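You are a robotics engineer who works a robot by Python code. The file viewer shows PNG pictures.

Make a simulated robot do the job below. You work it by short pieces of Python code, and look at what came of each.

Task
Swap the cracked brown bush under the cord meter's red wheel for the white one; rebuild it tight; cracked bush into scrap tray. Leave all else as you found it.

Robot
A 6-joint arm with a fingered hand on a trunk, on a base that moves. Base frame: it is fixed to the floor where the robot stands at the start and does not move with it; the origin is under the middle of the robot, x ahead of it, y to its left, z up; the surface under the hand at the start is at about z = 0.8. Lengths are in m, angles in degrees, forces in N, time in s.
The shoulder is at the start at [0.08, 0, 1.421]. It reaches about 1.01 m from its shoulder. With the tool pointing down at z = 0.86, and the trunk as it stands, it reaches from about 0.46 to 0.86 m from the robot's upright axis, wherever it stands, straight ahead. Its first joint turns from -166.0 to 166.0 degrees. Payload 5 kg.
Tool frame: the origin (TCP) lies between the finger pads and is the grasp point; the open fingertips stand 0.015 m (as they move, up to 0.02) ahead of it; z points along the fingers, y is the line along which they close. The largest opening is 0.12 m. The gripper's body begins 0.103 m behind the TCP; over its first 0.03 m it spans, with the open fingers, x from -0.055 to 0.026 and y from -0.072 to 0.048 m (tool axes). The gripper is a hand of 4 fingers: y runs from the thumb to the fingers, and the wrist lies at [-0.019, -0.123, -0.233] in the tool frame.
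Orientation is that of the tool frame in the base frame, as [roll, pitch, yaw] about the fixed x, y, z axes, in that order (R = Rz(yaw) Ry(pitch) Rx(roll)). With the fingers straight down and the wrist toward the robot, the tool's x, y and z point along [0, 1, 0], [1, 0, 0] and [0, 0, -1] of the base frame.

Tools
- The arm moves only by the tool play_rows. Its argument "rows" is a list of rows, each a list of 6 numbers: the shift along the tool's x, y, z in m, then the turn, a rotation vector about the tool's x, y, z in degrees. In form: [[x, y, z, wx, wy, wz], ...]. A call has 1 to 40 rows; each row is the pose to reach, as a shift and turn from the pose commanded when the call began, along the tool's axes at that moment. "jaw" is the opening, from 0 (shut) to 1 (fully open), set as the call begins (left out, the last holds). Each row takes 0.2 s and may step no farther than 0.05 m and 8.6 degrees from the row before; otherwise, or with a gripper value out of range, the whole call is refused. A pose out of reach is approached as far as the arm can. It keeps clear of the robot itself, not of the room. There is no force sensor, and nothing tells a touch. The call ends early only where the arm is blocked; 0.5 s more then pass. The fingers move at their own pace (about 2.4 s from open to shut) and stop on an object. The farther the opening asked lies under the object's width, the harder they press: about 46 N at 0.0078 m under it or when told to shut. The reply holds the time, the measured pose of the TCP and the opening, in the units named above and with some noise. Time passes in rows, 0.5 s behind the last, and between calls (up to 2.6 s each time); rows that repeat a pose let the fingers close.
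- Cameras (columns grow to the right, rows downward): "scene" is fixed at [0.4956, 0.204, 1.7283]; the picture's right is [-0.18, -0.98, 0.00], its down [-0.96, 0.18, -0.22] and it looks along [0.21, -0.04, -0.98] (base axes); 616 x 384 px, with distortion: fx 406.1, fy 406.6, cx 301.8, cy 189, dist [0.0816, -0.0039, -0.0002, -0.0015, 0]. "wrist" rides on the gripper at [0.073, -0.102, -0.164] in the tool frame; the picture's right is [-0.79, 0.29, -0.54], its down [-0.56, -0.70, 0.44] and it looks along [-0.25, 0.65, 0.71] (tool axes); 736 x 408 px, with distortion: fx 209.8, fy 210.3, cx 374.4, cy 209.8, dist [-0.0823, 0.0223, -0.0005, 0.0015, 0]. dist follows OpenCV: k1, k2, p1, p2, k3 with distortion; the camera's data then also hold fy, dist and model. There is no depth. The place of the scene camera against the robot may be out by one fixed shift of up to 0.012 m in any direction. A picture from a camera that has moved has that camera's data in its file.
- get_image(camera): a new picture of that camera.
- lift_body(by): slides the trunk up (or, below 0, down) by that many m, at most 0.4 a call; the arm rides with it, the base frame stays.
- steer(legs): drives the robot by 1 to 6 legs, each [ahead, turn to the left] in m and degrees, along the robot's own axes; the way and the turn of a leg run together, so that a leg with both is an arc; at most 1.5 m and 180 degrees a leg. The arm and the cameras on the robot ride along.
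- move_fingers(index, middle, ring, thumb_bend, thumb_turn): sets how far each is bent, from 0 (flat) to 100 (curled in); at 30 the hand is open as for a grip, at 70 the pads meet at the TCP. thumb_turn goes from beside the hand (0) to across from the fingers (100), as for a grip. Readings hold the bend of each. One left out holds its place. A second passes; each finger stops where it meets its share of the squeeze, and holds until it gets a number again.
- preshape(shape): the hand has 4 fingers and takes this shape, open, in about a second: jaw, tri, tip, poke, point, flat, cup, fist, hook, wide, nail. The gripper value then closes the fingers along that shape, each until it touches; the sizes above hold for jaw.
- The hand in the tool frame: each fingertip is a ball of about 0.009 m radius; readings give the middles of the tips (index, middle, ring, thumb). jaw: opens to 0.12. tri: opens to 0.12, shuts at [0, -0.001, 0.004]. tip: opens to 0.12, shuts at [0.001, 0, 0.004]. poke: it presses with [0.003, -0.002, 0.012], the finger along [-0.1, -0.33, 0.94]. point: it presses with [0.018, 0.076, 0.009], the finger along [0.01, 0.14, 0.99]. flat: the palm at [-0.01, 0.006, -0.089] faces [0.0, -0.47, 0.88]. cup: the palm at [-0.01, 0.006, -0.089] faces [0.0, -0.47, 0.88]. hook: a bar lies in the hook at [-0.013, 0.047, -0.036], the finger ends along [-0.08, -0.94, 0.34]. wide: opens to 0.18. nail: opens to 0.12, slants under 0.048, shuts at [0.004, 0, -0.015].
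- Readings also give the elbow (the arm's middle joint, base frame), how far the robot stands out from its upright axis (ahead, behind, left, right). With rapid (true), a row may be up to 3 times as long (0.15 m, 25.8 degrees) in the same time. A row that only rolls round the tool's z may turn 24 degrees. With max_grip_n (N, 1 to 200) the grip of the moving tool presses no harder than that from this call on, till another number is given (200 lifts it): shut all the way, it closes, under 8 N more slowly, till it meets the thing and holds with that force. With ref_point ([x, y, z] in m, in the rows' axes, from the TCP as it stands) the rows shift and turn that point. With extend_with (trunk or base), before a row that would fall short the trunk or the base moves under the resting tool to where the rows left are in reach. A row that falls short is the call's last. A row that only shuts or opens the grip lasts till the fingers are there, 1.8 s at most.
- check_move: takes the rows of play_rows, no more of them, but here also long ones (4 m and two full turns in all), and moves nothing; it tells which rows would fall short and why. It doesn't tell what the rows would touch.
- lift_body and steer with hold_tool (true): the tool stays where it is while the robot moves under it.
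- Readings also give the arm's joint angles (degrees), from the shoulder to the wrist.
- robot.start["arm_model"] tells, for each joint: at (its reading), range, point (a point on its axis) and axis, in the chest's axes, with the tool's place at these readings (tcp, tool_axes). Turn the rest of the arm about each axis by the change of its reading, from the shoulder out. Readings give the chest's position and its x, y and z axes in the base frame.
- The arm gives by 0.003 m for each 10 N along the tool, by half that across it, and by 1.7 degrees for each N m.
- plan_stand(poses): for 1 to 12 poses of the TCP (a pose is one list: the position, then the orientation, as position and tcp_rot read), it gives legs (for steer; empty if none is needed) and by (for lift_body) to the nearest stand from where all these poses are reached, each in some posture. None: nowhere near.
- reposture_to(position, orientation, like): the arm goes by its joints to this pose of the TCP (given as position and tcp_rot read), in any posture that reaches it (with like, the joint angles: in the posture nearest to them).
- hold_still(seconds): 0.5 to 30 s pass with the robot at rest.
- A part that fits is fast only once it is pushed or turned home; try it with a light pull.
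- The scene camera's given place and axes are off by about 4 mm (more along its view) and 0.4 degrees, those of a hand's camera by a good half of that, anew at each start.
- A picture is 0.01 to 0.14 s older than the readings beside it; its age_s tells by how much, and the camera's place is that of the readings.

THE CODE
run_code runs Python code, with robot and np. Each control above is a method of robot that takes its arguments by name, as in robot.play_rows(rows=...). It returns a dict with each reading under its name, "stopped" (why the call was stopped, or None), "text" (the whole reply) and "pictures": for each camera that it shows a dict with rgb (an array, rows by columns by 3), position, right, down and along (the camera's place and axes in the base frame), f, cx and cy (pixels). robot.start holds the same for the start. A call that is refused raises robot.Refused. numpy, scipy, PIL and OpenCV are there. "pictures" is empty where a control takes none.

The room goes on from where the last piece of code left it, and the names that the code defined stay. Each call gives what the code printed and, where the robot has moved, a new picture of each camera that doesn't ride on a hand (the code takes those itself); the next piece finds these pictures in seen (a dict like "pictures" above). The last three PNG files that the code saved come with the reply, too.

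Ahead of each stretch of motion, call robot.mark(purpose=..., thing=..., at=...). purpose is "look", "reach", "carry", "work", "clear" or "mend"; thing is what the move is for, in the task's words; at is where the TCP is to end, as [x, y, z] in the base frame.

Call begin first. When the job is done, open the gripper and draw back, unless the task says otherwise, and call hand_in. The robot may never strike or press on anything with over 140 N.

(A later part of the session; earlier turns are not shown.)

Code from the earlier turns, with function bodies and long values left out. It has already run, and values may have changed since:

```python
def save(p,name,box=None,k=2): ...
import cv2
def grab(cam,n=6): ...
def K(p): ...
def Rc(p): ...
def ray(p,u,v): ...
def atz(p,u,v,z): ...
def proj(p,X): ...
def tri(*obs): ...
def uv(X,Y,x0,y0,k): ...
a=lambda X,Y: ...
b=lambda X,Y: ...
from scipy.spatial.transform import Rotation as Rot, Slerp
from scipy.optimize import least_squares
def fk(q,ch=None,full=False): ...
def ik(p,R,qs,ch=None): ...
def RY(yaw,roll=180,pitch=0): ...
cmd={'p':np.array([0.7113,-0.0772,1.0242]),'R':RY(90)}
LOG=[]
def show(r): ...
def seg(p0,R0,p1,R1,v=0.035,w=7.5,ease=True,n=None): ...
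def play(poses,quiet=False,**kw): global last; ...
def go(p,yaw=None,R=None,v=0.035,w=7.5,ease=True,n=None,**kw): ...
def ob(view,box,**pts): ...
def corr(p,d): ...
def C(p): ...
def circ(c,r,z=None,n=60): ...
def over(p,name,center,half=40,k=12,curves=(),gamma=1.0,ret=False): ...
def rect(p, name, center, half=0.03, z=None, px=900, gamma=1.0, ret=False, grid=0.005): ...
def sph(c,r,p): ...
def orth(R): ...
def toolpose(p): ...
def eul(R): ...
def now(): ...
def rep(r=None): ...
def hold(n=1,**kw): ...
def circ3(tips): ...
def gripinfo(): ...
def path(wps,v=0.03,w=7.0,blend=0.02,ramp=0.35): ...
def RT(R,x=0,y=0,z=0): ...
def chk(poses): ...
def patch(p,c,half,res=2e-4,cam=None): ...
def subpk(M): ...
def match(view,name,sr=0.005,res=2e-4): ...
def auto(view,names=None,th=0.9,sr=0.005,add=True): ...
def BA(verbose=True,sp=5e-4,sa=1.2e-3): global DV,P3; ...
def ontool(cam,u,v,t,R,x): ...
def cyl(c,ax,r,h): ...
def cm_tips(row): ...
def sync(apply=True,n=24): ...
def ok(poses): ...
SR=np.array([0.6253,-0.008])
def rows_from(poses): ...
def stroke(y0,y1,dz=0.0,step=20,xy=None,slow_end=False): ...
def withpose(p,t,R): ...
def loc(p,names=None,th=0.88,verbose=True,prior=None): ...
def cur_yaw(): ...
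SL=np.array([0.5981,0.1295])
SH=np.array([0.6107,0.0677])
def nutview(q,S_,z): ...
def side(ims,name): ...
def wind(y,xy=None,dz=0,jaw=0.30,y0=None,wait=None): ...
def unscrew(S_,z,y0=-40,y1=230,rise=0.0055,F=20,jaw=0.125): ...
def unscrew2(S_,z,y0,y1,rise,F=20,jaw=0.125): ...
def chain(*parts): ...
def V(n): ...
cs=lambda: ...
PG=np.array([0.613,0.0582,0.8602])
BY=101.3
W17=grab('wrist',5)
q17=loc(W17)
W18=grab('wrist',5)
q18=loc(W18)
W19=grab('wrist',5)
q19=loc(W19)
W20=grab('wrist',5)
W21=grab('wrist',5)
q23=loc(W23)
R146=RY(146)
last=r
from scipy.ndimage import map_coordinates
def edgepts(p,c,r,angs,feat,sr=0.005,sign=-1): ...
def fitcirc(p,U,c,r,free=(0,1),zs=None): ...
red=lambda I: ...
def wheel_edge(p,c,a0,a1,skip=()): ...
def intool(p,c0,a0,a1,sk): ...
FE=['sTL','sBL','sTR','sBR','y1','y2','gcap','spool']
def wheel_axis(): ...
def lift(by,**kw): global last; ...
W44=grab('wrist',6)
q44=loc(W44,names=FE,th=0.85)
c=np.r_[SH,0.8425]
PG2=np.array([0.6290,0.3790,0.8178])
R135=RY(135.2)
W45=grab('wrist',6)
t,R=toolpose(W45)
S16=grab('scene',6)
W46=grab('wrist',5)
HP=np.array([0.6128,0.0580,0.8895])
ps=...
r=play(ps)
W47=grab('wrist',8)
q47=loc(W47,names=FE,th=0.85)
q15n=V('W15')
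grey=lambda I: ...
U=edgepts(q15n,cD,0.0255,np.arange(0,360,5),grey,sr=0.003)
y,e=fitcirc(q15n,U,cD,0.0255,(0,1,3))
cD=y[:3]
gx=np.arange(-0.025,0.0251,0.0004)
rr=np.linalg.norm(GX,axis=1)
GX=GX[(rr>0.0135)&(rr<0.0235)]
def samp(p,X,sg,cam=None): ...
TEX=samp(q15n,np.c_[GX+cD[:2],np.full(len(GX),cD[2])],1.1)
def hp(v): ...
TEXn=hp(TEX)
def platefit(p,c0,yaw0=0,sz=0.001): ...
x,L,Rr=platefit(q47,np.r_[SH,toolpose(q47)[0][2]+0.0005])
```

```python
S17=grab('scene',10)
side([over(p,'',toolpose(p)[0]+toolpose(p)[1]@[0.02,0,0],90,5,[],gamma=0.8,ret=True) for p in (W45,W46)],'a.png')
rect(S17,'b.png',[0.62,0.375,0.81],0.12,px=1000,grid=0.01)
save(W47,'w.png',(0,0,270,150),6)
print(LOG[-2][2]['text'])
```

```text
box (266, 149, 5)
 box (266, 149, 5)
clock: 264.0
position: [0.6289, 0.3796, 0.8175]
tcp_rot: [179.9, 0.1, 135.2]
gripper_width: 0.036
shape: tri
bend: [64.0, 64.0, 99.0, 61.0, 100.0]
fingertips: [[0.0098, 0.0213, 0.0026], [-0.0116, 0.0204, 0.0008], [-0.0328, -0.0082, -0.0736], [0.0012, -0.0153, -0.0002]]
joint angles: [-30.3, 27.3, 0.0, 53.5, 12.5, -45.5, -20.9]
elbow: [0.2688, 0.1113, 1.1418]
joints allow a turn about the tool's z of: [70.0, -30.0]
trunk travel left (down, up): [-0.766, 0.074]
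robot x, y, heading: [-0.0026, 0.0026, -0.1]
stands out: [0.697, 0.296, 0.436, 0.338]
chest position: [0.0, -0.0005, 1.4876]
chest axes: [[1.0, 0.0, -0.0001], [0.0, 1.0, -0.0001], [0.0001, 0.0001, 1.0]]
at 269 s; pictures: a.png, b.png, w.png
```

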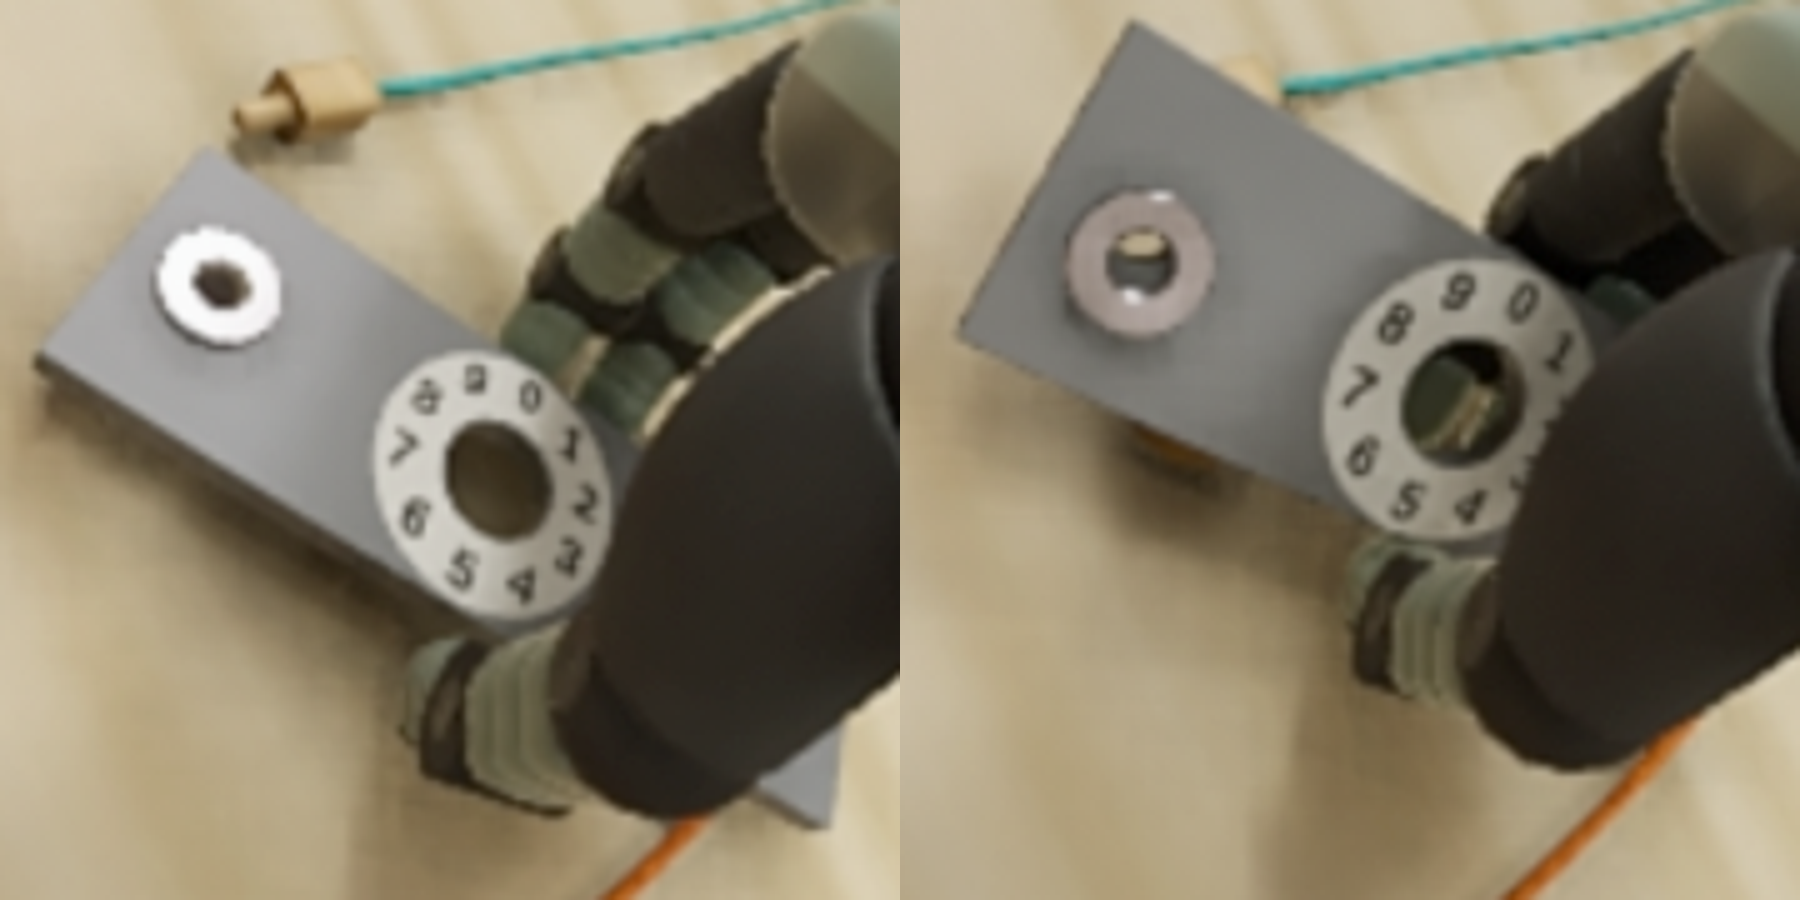

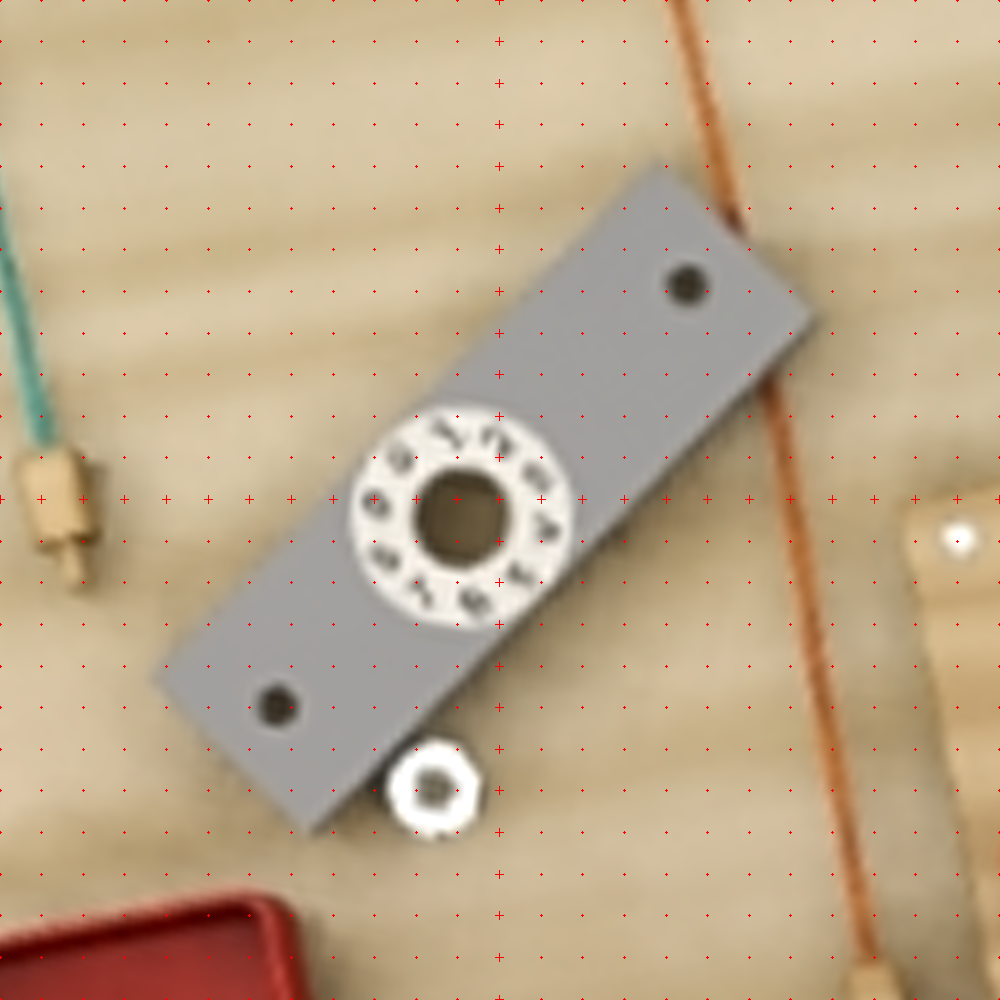

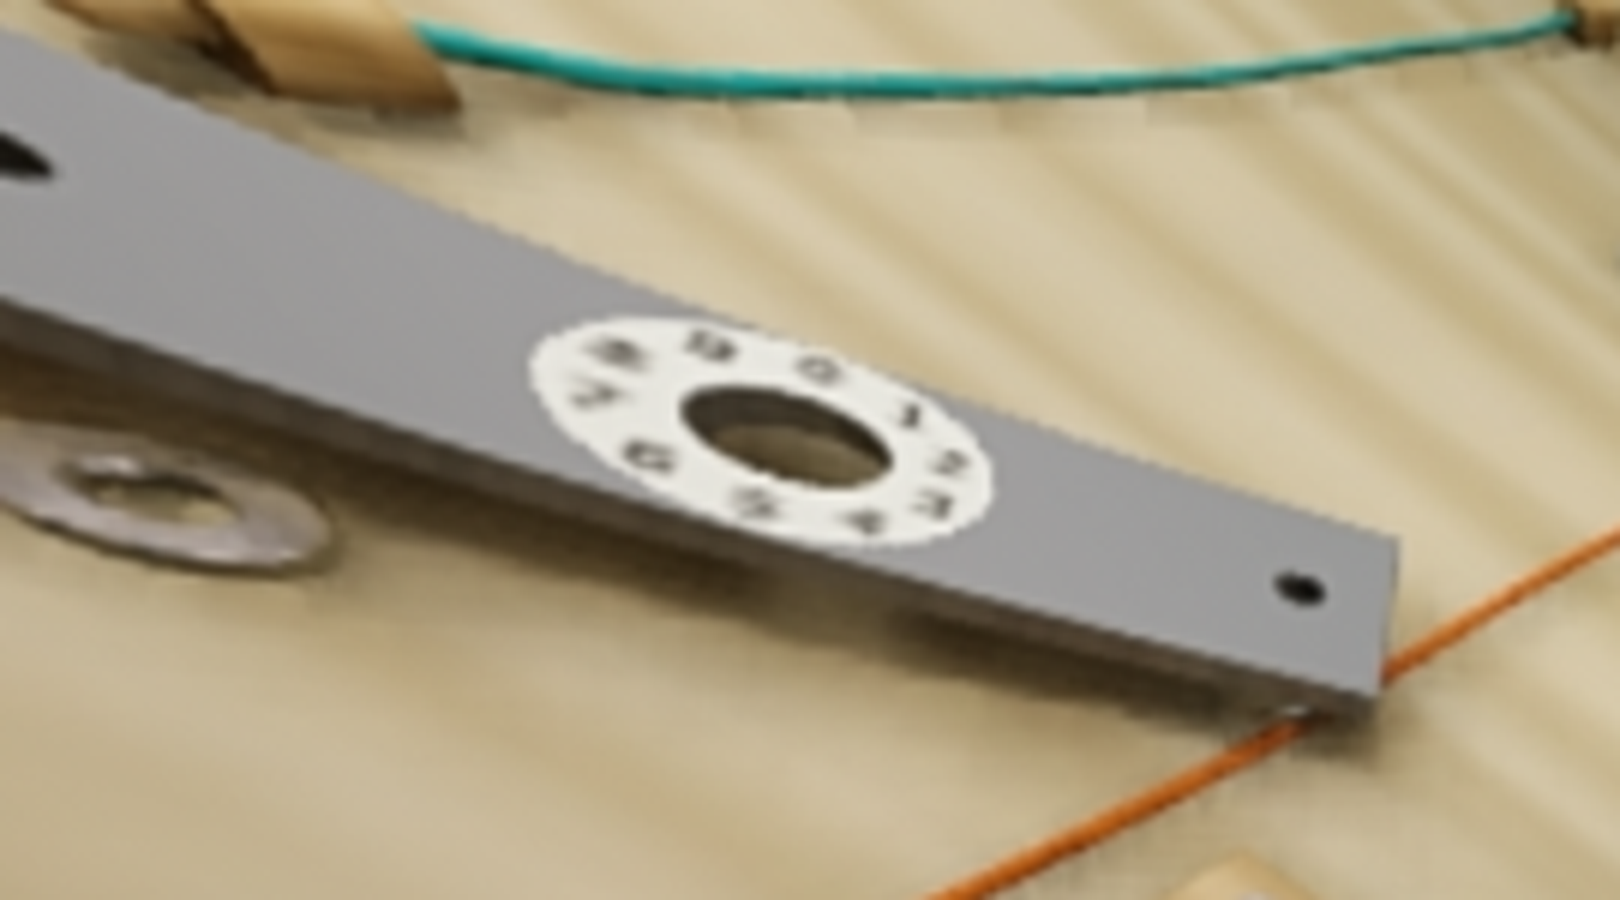

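```python
cs=C(S17); cw=C(q47)
def rp(X,Y,c=(0.62,0.375,0.81),half=0.12,px=1000): return proj(cs,[c[0]+half-2*half*Y/(px-1),c[1]+half-2*half*X/(px-1),c[2]])[0]
for n,a_,b_ in (('holeR',(687,284),(1299,588)),('cornerTR',(657,160),(1398,537)),('cornerBR',(818,314),(1380,696)),('dial',(461,517),(787,437)),('washer',(434,788),(150,490))):
    print(n,*tri((cs,*rp(*a_)),(cw,*uv(*b_,0,0,6))))
# where the plate sat in the hand at the three grips (z free, place fixed by the tips or the scene camera)
def inhand(p,sz=0.01):
    p0=withpose(p,np.zeros(3),RY(BY)); x,_,_=platefit(p0,np.r_[(RY(BY)@[0.0107,0,0])[:2],0.0005],sz=sz); print('   tool',np.round(RY(BY).T@x[:3]*1e3,1))
for p in (W17,W18,W19,W20,W21,W45): inhand(p)
```

```text
holeR [0.67   0.3288 0.8188] [array([-0.03,  0.07]), array([0.15, 0.02])]
cornerTR [0.6995 0.3356 0.8198] [array([ 0.03, -0.06]), array([-0.13, -0.02])]
cornerBR [0.6633 0.2973 0.8192] [array([ 0.1 , -0.19]), array([-0.41, -0.05])]
dial [0.6146 0.3826 0.8185] [array([-0.01,  0.06]), array([0.19, 0.02])]
washer [0.5514 0.3926 0.8009] [array([ 0. , -0.1]), array([-0.6 , -0.06])]
dial [-0.0038  0.0103  0.0023] rot deg [ 0.51  0.15 -0.55] res 0.44 | off mm L [-615.   -57.6] C [-614.5  -57.4] R [-613.8  -57.3]
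   tool [10.8 -1.7 -2.3]
dial [-0.0034  0.0101  0.0017] rot deg [ 0.64 -0.13 -0.36] res 0.43 | off mm L [-614.8  -57.8] C [-614.1  -57.6] R [-613.2  -57.5]
   tool [10.5 -1.3 -1.7]
dial [-0.003   0.0097  0.001 ] rot deg [-0.05 -0.79  0.03] res 0.37 | off mm L [-613.7  -58. ] C [-613.7  -58. ] R [-613.8  -58. ]
   tool [10.1 -1.1 -1. ]
dial [-0.0033  0.0092  0.0013] rot deg [ 1.02  0.31 -0.52] res 0.41 | off mm L [-615.1  -58.7] C [-614.   -58.5] R [-612.6  -58.2]
   tool [ 9.7 -1.4 -1.3]
dial [-0.0025  0.0086  0.0026] rot deg [ 1.23  0.47 -0.31] res 0.44 | off mm L [-614.5  -59.4] C [-613.2  -59.1] R [-611.6  -58.8]
   tool [ 8.9 -0.7 -2.6]
dial [-0.0024  0.0108  0.0025] rot deg [ 0.64  0.43 -0.36] res 0.41 | off mm L [-613.8  -57. ] C [-613.1  -56.9] R [-612.3  -56.7]
   tool [11.1 -0.3 -2.5]
at 269 s; pictures: none, as the robot has not moved
```

```python
R136=RY(135.8); PG3=np.array([0.6216,0.3745,0.8203])
robot.mark(purpose='mend',thing='grey top plate, gripped anew',at=list(map(float,PG3)))
ps=path([([0.613,0.07,0.908],RY(102.5)),([0.618,0.27,0.905],RY(124)),([0.621,0.368,0.865],R136),([*PG3[:2],0.845],R136),(PG3,R136)],v=0.032,w=7,blend=0.012); assert ok(ps)
r=play(ps,jaw=0.52); rep()
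W48=grab('wrist',6); inhand(W48); inhand(W48,sz=0.0015)
over(W48,'a.png',toolpose(W48)[0]+toolpose(W48)[1]@[0.02,0,0],90,5,[],gamma=0.8)
```

```text
t 272.0 stop None pos [0.622, 0.3742, 0.8199] rot [-179.8, -0.3, 135.7] w 0.0612 bend [49.0, 49.0, 95.0, 50.0, 100.0] 
  tips [[0.0109, 0.0389, 0.0061], [-0.0118, 0.0403, 0.0052], [-0.0325, -0.0076, -0.0652], [0.0003, -0.0411, 0.0027]] 
  q [-30.1, 25.9, 0.0, 56.3, 13.1, -47.2, -21.4] chest [0.0004, 0.0005, 1.4876] cmd [0.6216 0.3745 0.8203]
  camTCP [0.6227 0.3756 0.8196] [-179.78   -0.16  135.83] err mm [ 1.1  1.1 -0.7]
dial [-0.0026  0.01    0.0007] rot deg [ 0.65  0.15 -0.74] res 0.41 | off mm L [-614.   -57.9] C [-613.3  -57.7] R [-612.4  -57.6]
   tool [10.3 -0.6 -0.7]
dial [-0.0026  0.01    0.0007] rot deg [ 0.61  0.09 -0.61] res 0.41 | off mm L [-614.   -57.9] C [-613.3  -57.7] R [-612.5  -57.6]
   tool [10.3 -0.6 -0.7]
a.png box (266, 149, 5)
at 272 s; pictures: scene, a.png
```

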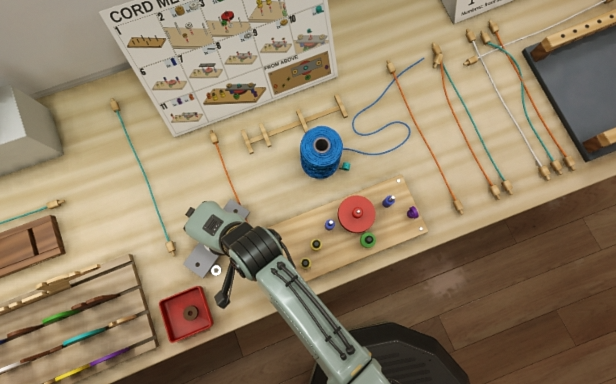

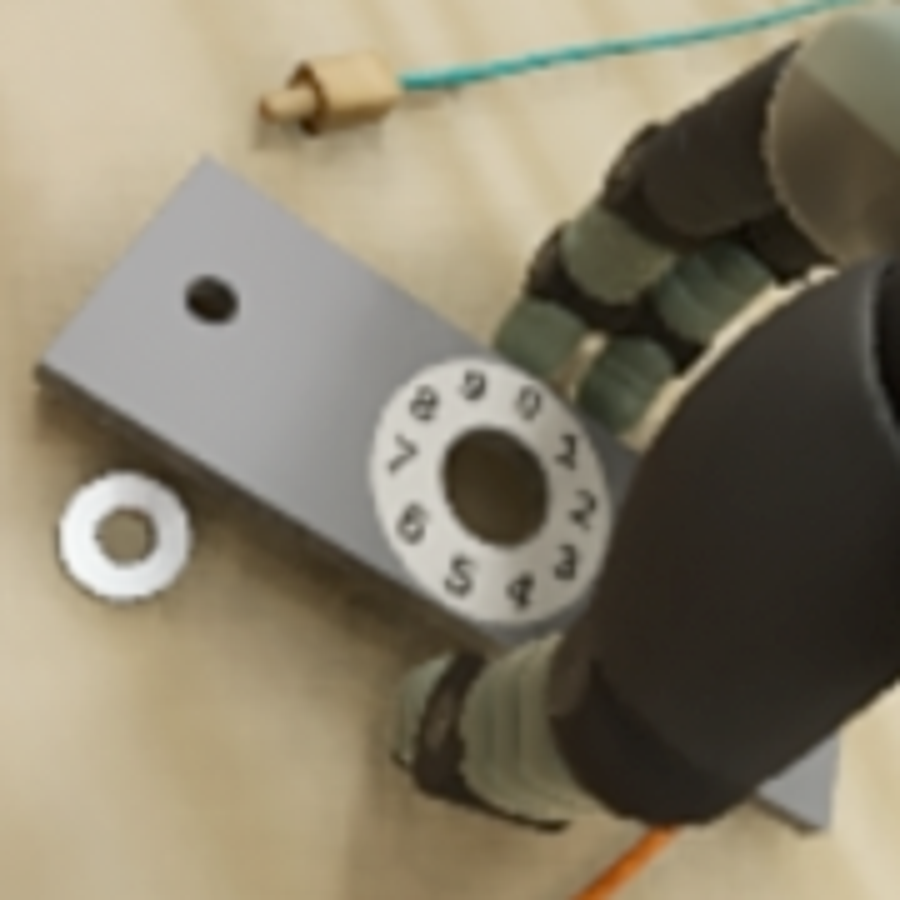

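```python
r=play([(cmd['p']+[0,0,0.0013],R136)]*3,jaw=0.385,max_grip_n=5); rep()
W49=grab('wrist',6); inhand(W49,sz=0.003)
over(W49,'a.png',toolpose(W49)[0]+toolpose(W49)[1]@[0.02,0,0],90,5,[],gamma=0.8)
```

```text
t 273.0 stop None pos [0.622, 0.3731, 0.8201] rot [-179.9, -0.2, 135.7] w 0.0513 bend [53.0, 53.0, 97.0, 52.0, 100.0] 
  tips [[0.0101, 0.0343, 0.0037], [-0.0109, 0.0343, 0.0046], [-0.0328, -0.0081, -0.0686], [-0.0004, -0.0363, 0.0023]] 
  q [-30.1, 25.8, 0.0, 56.6, 13.0, -47.3, -21.4] chest [0.0003, 0.0004, 1.4875] cmd [0.6216 0.3745 0.8216]
  camTCP [0.6215 0.3747 0.8197] [-179.83   -0.2   135.82] err mm [-0.1  0.2 -1.9]
dial [-0.003   0.0099 -0.0002] rot deg [ 0.43  0.33 -0.77] res 0.41 | off mm L [-614.1  -57.9] C [-613.7  -57.8] R [-613.1  -57.7]
   tool [10.3 -1.   0.2]
a.png box (266, 149, 5)
at 273 s; pictures: scene, a.png
```

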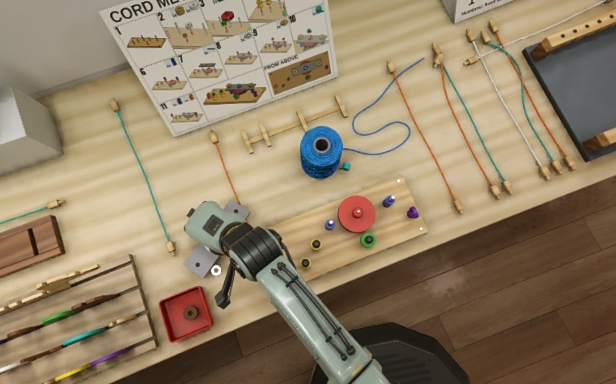

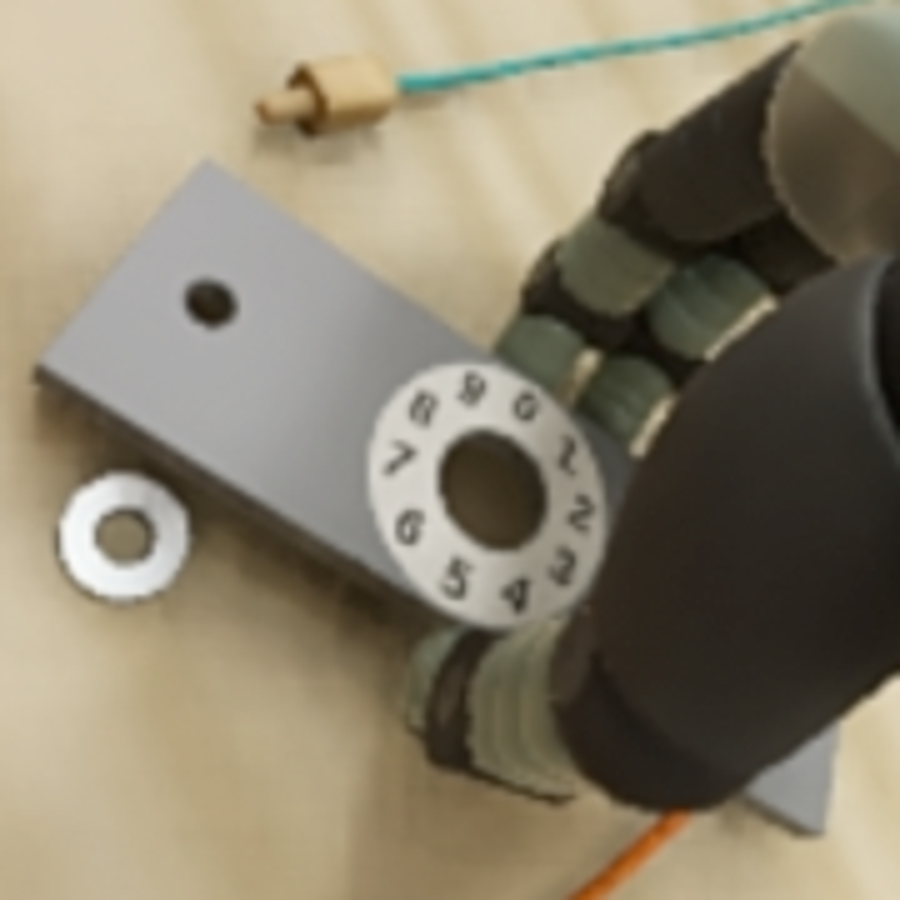

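```python
r=play([(cmd['p']+[0,0,dz],R136) for dz in (0,0.001,0.004,0.009,0.015)],max_grip_n=12); rep()
W50=grab('wrist',6); inhand(W50,sz=0.003)
over(W50,'a.png',toolpose(W50)[0]+toolpose(W50)[1]@[0.02,0,0],90,5,[],gamma=0.8)
```

```text
t 274.4 stop None pos [0.6218, 0.3733, 0.8379] rot [-179.9, -0.3, 135.7] w 0.0484 bend [54.0, 54.0, 100.0, 55.0, 100.0] 
  tips [[0.0109, 0.0331, 0.0047], [-0.0116, 0.0332, 0.0042], [-0.0335, -0.0054, -0.0783], [0.0002, -0.0351, 0.004]] 
  q [-30.0, 25.1, 0.0, 60.6, 12.4, -50.4, -20.5] chest [0.0002, 0.0002, 1.4875] cmd [0.6216 0.3745 0.8366]
  camTCP [0.6223 0.3754 0.8359] [-179.94   -0.15  135.76] err mm [ 0.7  0.9 -0.7]
dial [-0.0033  0.0098 -0.0004] rot deg [ 0.23 -0.6  -0.71] res 0.4 | off mm L [-614.2  -58. ] C [-614.   -57.9] R [-613.7  -57.8]
   tool [10.2 -1.3  0.4]
a.png box (266, 149, 5)
at 274 s; pictures: scene, a.png
```

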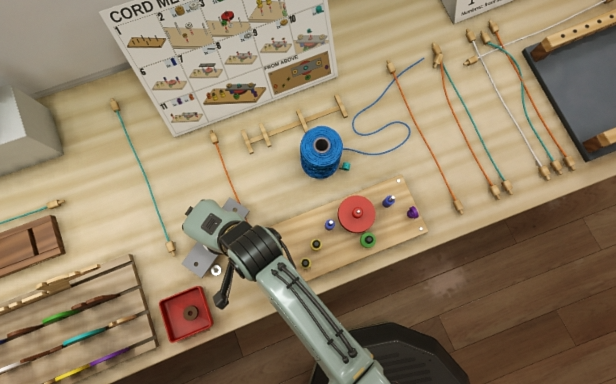

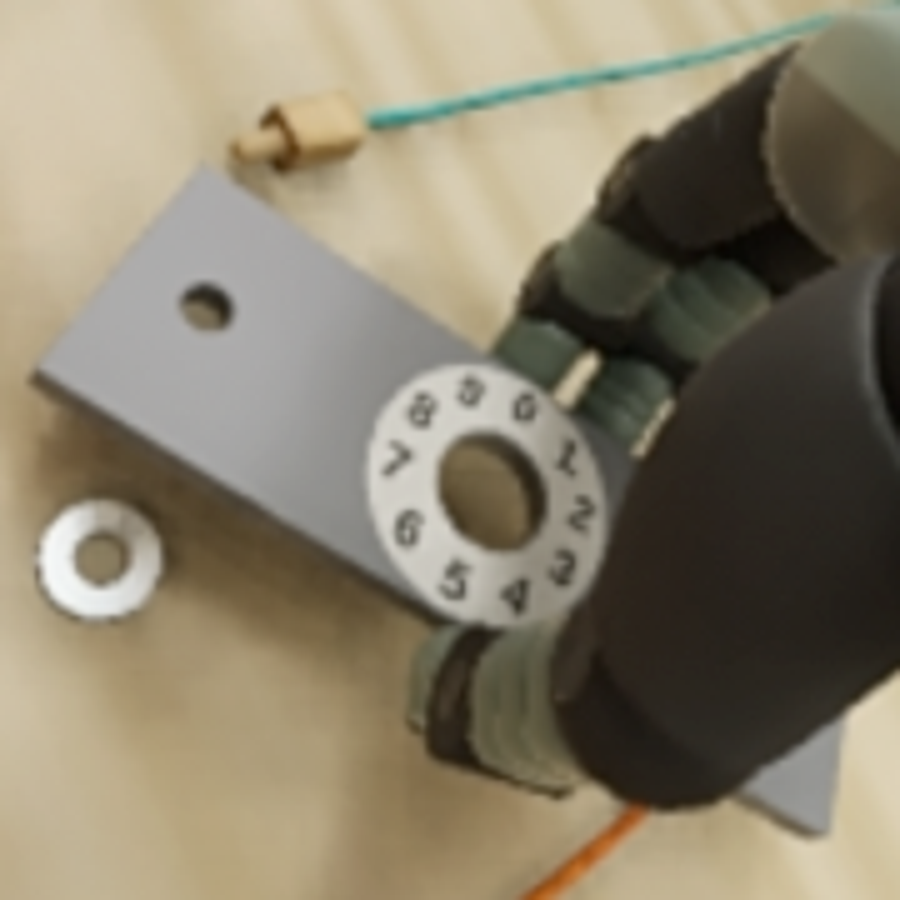

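```python
robot.mark(purpose='carry',thing='grey top plate onto the studs',at=list(map(float,PG)))
HP=np.array([0.613,0.0582,0.8908]); RB=RY(101.1)
ps=path([([0.621,0.368,0.87],RY(134)),([0.617,0.28,0.903],RY(122)),([0.612,0.08,0.909],RY(102.5)),([*HP[:2],0.903],RB),(HP,RB)],v=0.027,w=5,blend=0.012); assert ok(ps)
r=play(ps); rep()
W51=grab('wrist',8); q51=loc(W51,names=FE,th=0.85); inhand(W51,sz=0.003); x,L,Rr=platefit(q51,np.r_[SH,toolpose(q51)[0][2]-0.0004])
over(q51,'a.png',x[:3]+[0,0.025,0],65,7,[circ(L-[0,0,0.0007],.0045),circ(x[:3],.012),circ(SL,.004,0.8815)],gamma=0.8)
S18=grab('scene',8); rect(S18,'b.png',[0.62,0.375,0.803],0.12,px=1000,grid=0.01)
```

```text
t 278.1 stop None pos [0.6128, 0.0572, 0.8911] rot [-179.7, 0.0, 101.1] w 0.0484 bend [54.0, 54.0, 100.0, 53.0, 100.0] 
  tips [[0.0109, 0.0331, 0.0047], [-0.011, 0.0331, 0.0058], [-0.0335, -0.0054, -0.0783], [0.0002, -0.0347, 0.003]] 
  q [-2.0, 5.5, 0.0, 97.4, 5.8, -66.5, -9.5] chest [0.0003, 0.0002, 1.4875] cmd [0.613  0.0582 0.8908]
  camTCP [0.6152 0.0581 0.8893] [-179.8     0.08  100.99] err mm [ 2.2 -0.1 -1.5]
loc ['sTL', 'sBL', 'y1', 'y2', 'gcap', 'spool'] tcp [0.6141 0.0579 0.8897] -cmd mm [ 1.1 -0.3 -1.1] rms px 0.12
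dial [-0.003   0.0096 -0.0004] rot deg [ 0.67 -0.92  0.03] res 0.37 | off mm L [-614.5  -58.3] C [-613.7  -58.1] R [-612.9  -58. ]
   tool [10.  -1.1  0.4]
dial [0.6112 0.0675 0.8891] rot deg [ 0.35 -1.1   0.12] res 0.37 | off mm L [ 0.1 -0.3] C [ 0.5 -0.2] R [ 0.9 -0.1]
a.png box (280, 163, 7)
at 278 s; pictures: scene, a.png, b.png
```

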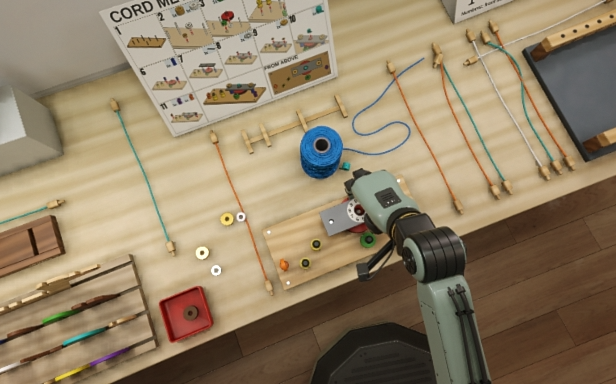

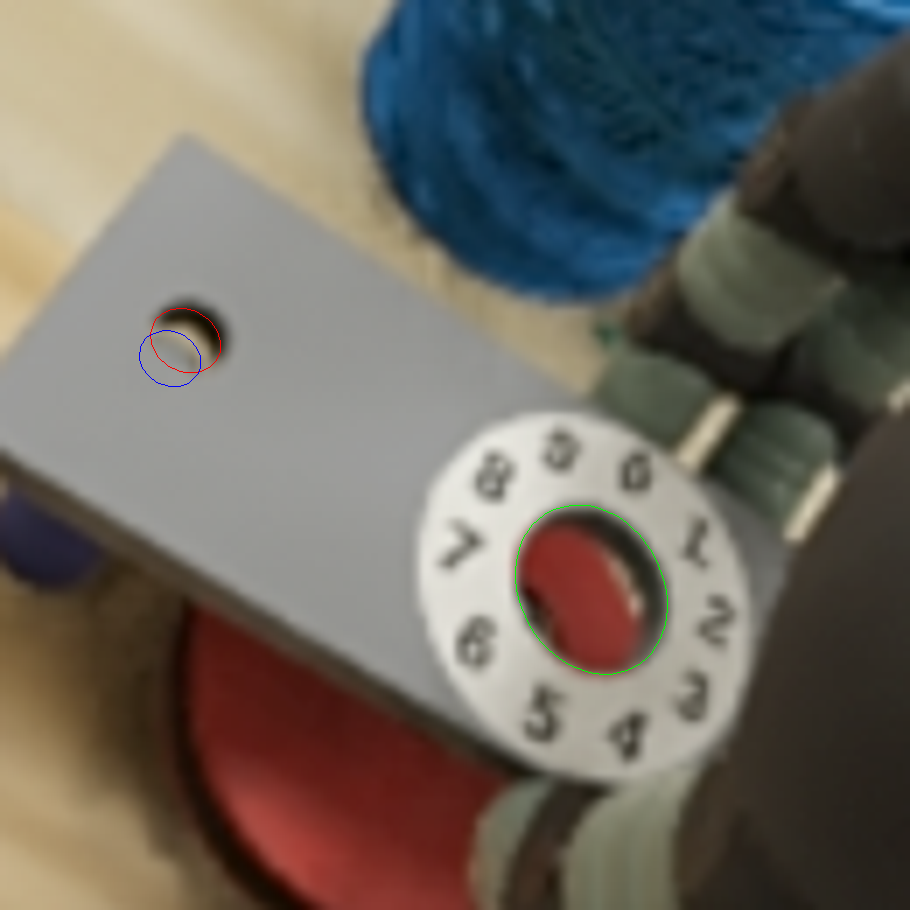

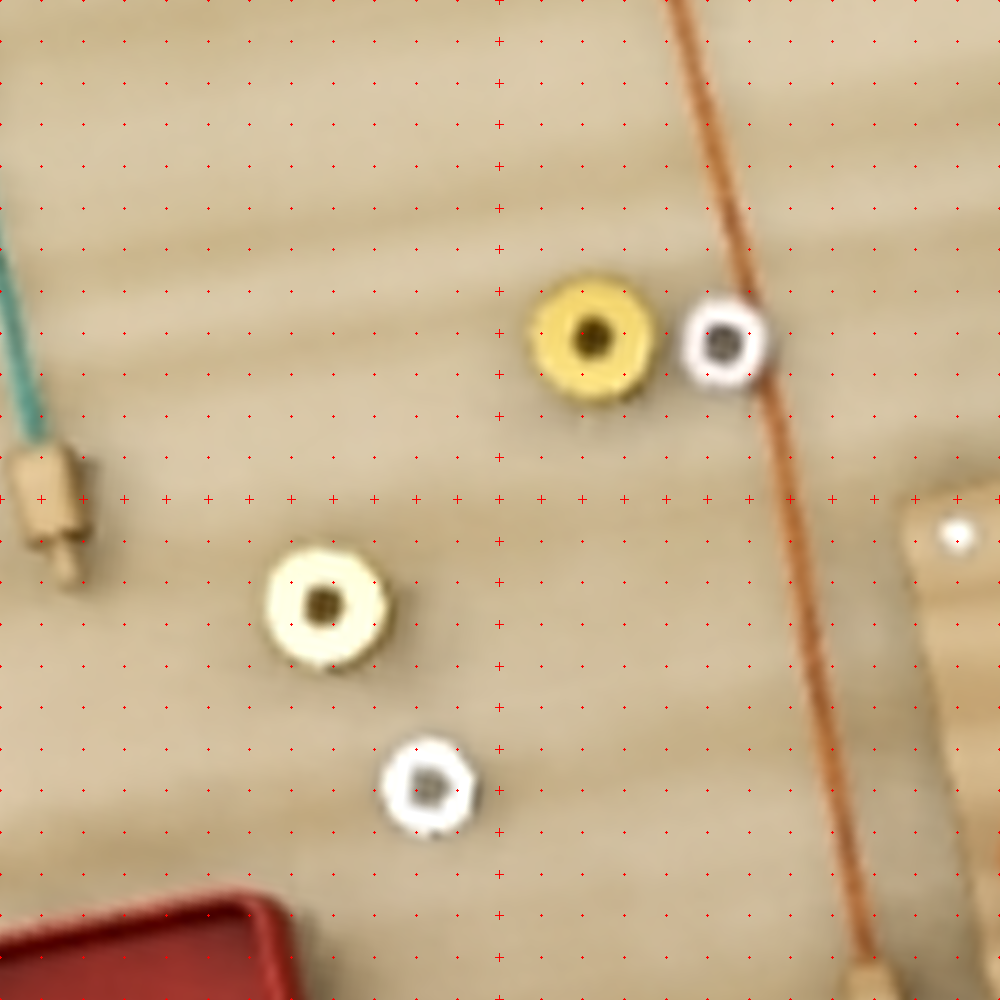

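```python
p0=cmd['p']+[-0.0006,0.0006,0]
r=play([(p0-[0,0,dz],RB) for dz in (0.001,0.003,0.0055,0.008,0.011)]); rep()
W52=grab('wrist',6); q52=loc(W52,names=FE,th=0.85); inhand(W52,sz=0.003); x,L,Rr=platefit(q52,np.r_[SH,toolpose(q52)[0][2]-0.0004])
over(q52,'a.png',x[:3]+[0,0.02,0],80,6,[circ(SL,.004,0.8815)],gamma=0.8)
```

```text
t 279.4 stop None pos [0.6137, 0.058, 0.879] rot [-179.7, 0.1, 101.1] w 0.0484 bend [54.0, 54.0, 100.0, 53.0, 100.0] 
  tips [[0.0109, 0.0331, 0.0047], [-0.011, 0.0331, 0.0058], [-0.0335, -0.0054, -0.0783], [0.0002, -0.0347, 0.003]] 
  q [-2.2, 5.3, 0.0, 95.8, 5.7, -64.7, -9.5] chest [0.0004, 0.0002, 1.4875] cmd [0.6124 0.0588 0.8798]
  camTCP [0.6139 0.0597 0.8784] [-179.81    0.18  100.94] err mm [ 1.5  0.9 -1.4]
loc ['sTL', 'sBL', 'y1', 'y2', 'gcap', 'spool'] tcp [0.614 0.059 0.879] -cmd mm [ 1.6  0.2 -0.8] rms px 0.15
dial [-0.003   0.0095 -0.0006] rot deg [ 0.62 -1.22 -0.1 ] res 0.37 | off mm L [-614.4  -58.3] C [-613.7  -58.2] R [-612.9  -58. ]
   tool [ 9.9 -1.1  0.6]
dial [0.6111 0.0686 0.8784] rot deg [ 0.29 -1.51  0.07] res 0.37 | off mm L [0.  0.8] C [0.4 0.9] R [0.7 1. ]
a.png box (268, 152, 6)
at 279 s; pictures: scene, a.png
```

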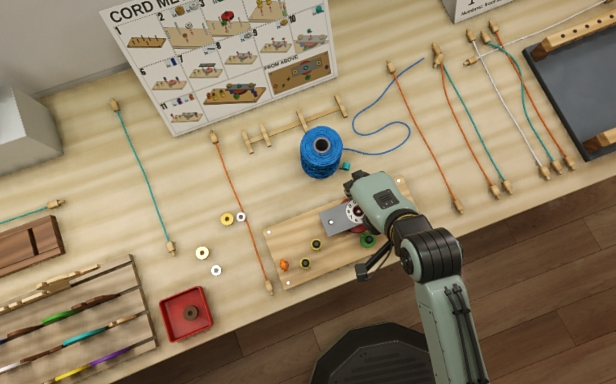

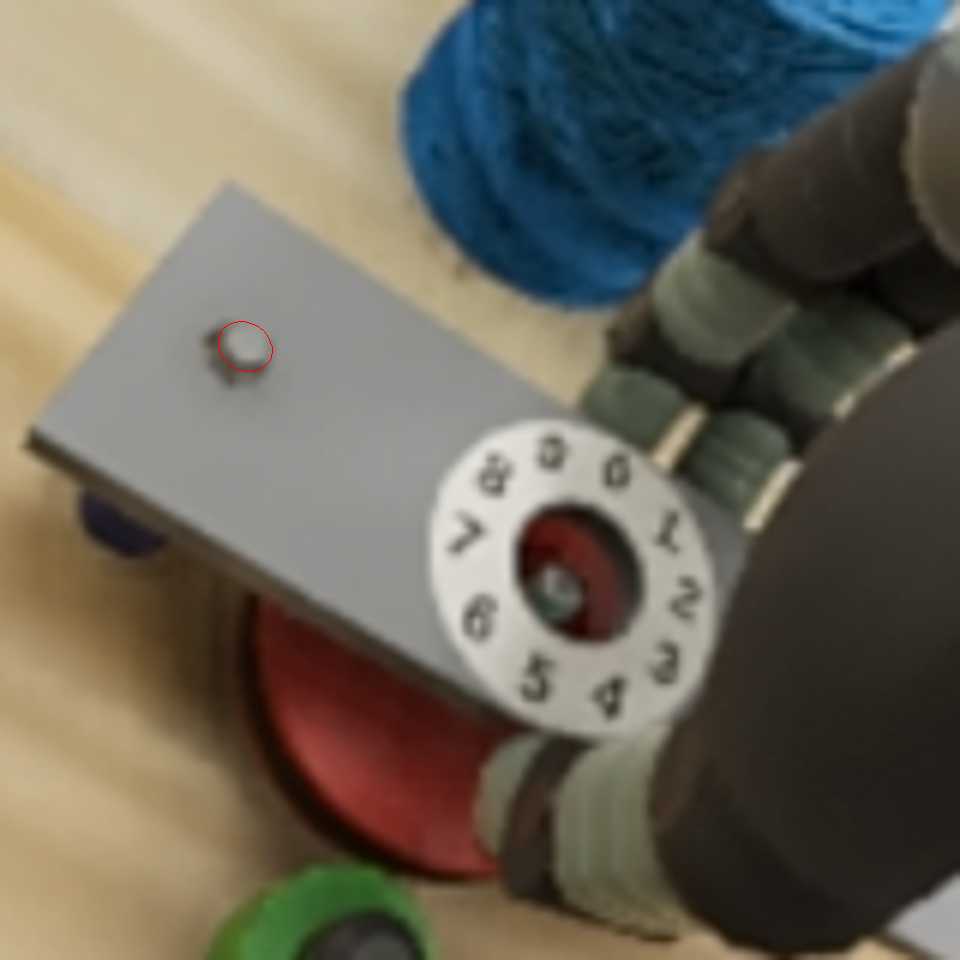

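```python
p0=cmd['p']+[-0.0002,-0.0005,0]
r=play([(np.r_[p0[:2],z],RB) for z in (0.876,0.872,0.868,0.865,0.8628)]); rep()
W53=grab('wrist',6); q53=loc(W53,names=FE,th=0.85); inhand(W53,sz=0.003); x,L,Rr=platefit(q53,cD)
side([over(p,'',cD+[0,0.02,0],80,5,[circ(SL,.004,0.8815)],gamma=0.8,ret=True) for p in (q18,q53)],'a.png')
```

```text
t 280.6 stop None pos [0.6129, 0.0577, 0.8661] rot [180.0, 0.1, 101.1] w 0.0491 bend [54.0, 54.0, 100.0, 53.0, 100.0] 
  tips [[0.0109, 0.0331, 0.0047], [-0.0114, 0.0329, 0.004], [-0.0335, -0.0054, -0.0783], [0.0002, -0.0347, 0.003]] 
  q [-2.1, 5.2, 0.0, 93.6, 5.9, -62.2, -9.9] chest [-0.002, 0.0004, 1.4883] cmd [0.6122 0.0583 0.8628]
  camTCP [0.6144 0.0582 0.8664] [-180.      0.21  100.94] err mm [ 2.2 -0.1  3.6]
loc ['sTL', 'sBL', 'y1', 'y2', 'spool'] tcp [0.6142 0.0585 0.8661] -cmd mm [2.  0.2 3.3] rms px 0.13
dial [-0.0037  0.01    0.0003] rot deg [ 0.81 -2.62 -0.26] res 0.37 | off mm L [-615.3  -58. ] C [-614.4  -57.7] R [-613.4  -57.4]
   tool [10.5 -1.7 -0.3]
dial [0.6112 0.0682 0.8654] rot deg [ 0.46 -3.   -0.48] res 0.37 | off mm L [0.1 0.3] C [0.5 0.5] R [1.1 0.8]
 box (269, 152, 5)
 box (266, 154, 5)
at 281 s; pictures: scene, a.png
```

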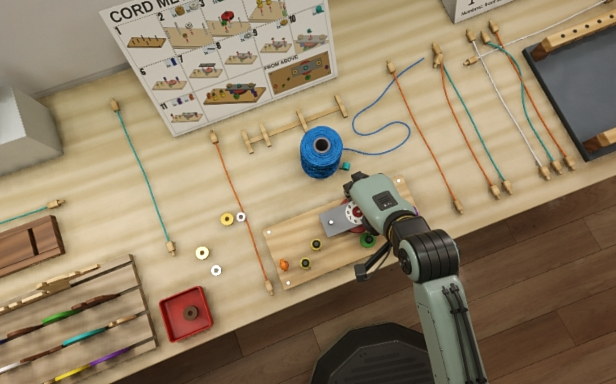

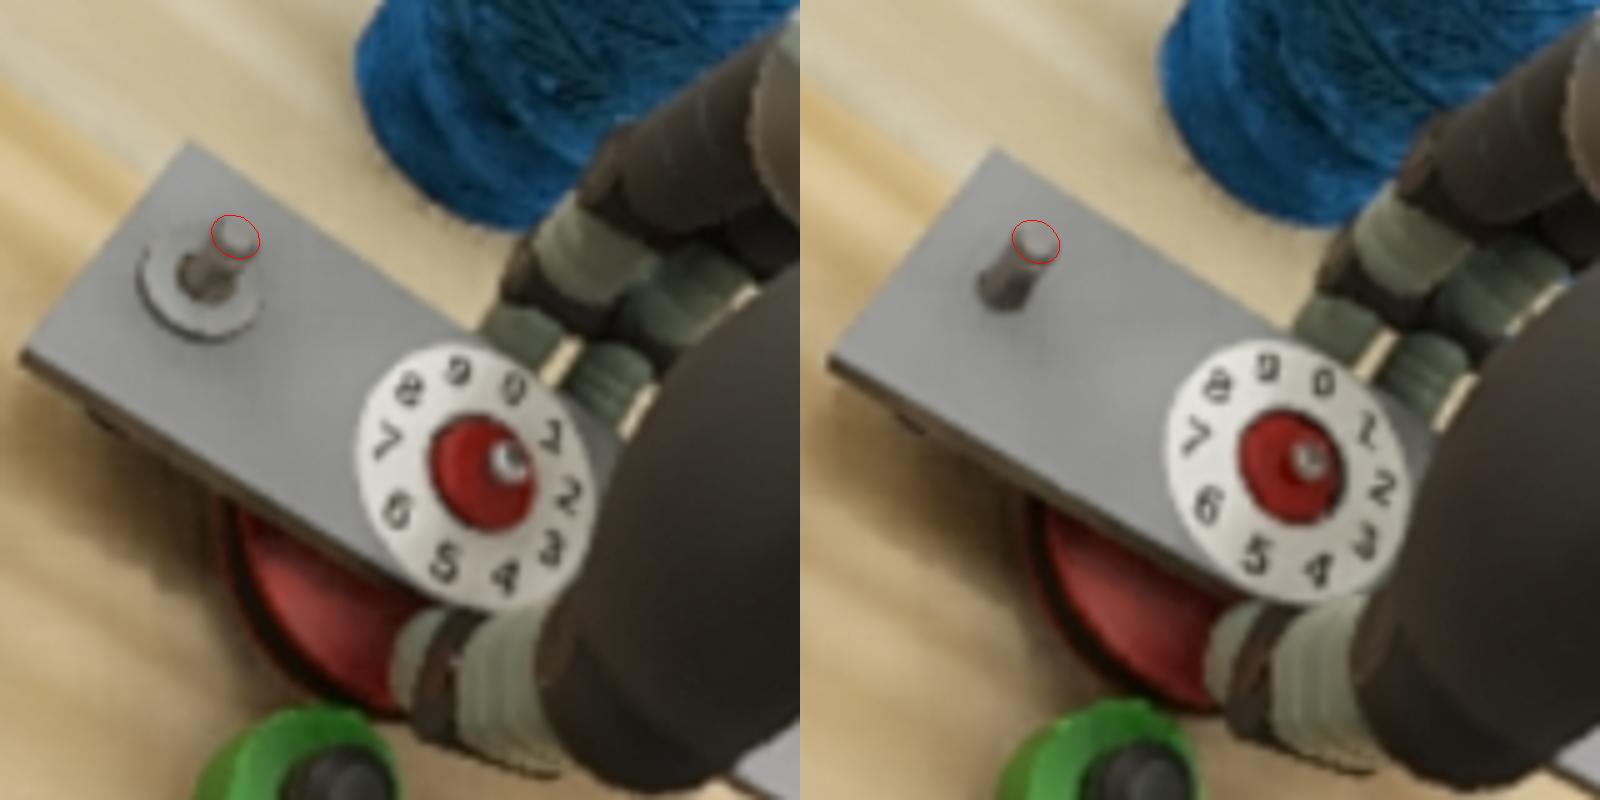

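```python
p0=cmd['p'].copy()
r=play([(p0+d,RB) for d in ([-0.001,0,0.0025],[-0.0022,-0.0003,0.002],[-0.0022,-0.0003,0.001],[-0.002,-0.0003,0.0])]); rep()
W54=grab('wrist',6); q54=loc(W54,names=FE,th=0.85); x,L,Rr=platefit(q54,cD)
side([over(p,'',cD,35,11,[circ(SH,.011,0.861)],gamma=0.7,ret=True) for p in (q53,q54)],'a.png')
```

```text
t 281.7 stop None pos [0.6111, 0.0584, 0.8633] rot [-179.9, 0.1, 101.0] w 0.0484 bend [54.0, 54.0, 100.0, 53.0, 100.0] 
  tips [[0.0109, 0.0331, 0.0047], [-0.0106, 0.0328, 0.0046], [-0.0335, -0.0054, -0.0783], [0.0002, -0.0347, 0.003]] 
  q [-2.2, 4.8, 0.0, 93.8, 5.9, -62.0, -9.9] chest [0.0003, -0.0005, 1.4879] cmd [0.6102 0.058  0.8628]
  camTCP [0.6126 0.0587 0.8624] [-179.79    0.19  100.99] err mm [ 2.4  0.7 -0.4]
loc ['sTL', 'sBL', 'y1', 'y2', 'spool'] tcp [0.6121 0.0587 0.863 ] -cmd mm [1.9 0.7 0.2] rms px 0.13
dial [0.6092 0.0683 0.8628] rot deg [ 0.52 -0.75  0.12] res 0.39 | off mm L [-2.1  0.5] C [-1.5  0.6] R [-0.8  0.7]
 box (326, 213, 11)
 box (329, 211, 11)
at 282 s; pictures: scene, a.png
```

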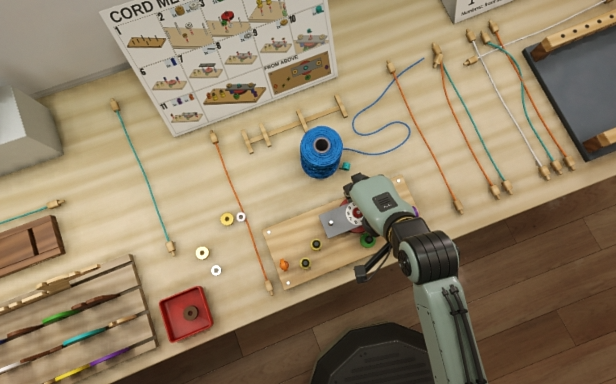

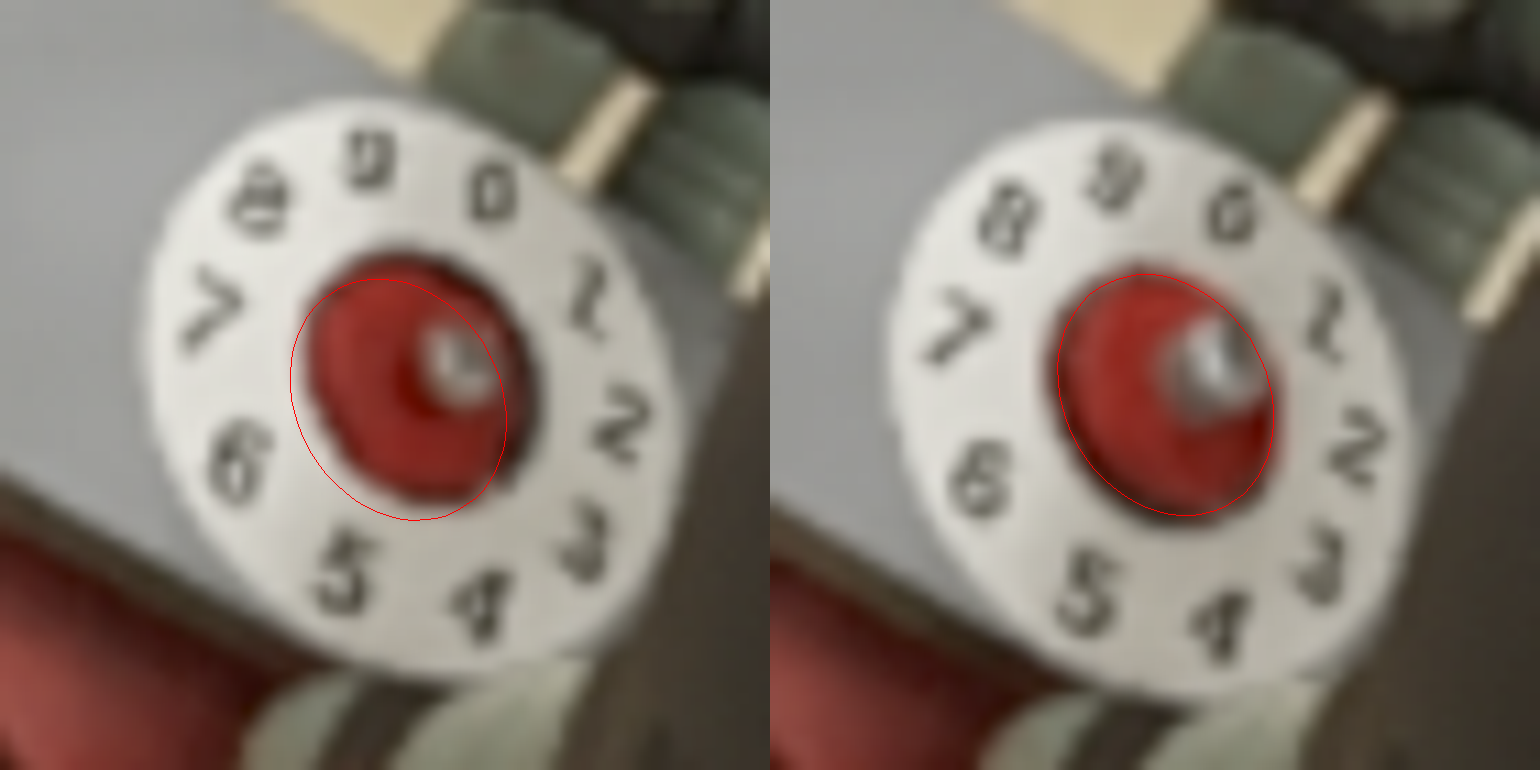

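```python
r=play([(cmd['p']+[0.0028,-0.0004,0],RB)],quiet=True)
robot.mark(purpose='clear',thing='grey top plate',at=[0.613,0.058,0.90])
r=hold(2,jaw=0.51,quiet=True)
W55=grab('wrist',6); q55=loc(W55,names=FE,th=0.85); x,L,Rr=platefit(q55,cD)
WA=np.array([0.5512,0.3923]); WBs=np.array([0.6575,0.3215])
S19=grab('scene',10)
side([rect(p,'',np.r_[WA,0.803],0.02,px=450,ret=True) for p in (S19,q51)]+[rect(p,'',np.r_[WBs,0.805],0.02,px=450,ret=True) for p in (S19,q51)],'a.png')
over(q55,'b.png',np.r_[WBs,0.805],35,12,[circ(WBs,.0115,0.805)]); save(W55,'w.png',None,2)
```

```text
loc ['sTL', 'sBL', 'y1', 'y2', 'spool'] tcp [0.6146 0.0584 0.8624] -cmd mm [ 1.6  0.8 -0.4] rms px 0.14
dial [0.6106 0.068  0.8625] rot deg [ 0.72  0.1  -0.27] res 0.42 | off mm L [-0.9  0.1] C [-0.1  0.3] R [0.8 0.5]
b.png box (174, 60, 12)
at 284 s; pictures: scene, a.png, b.png, w.png
```

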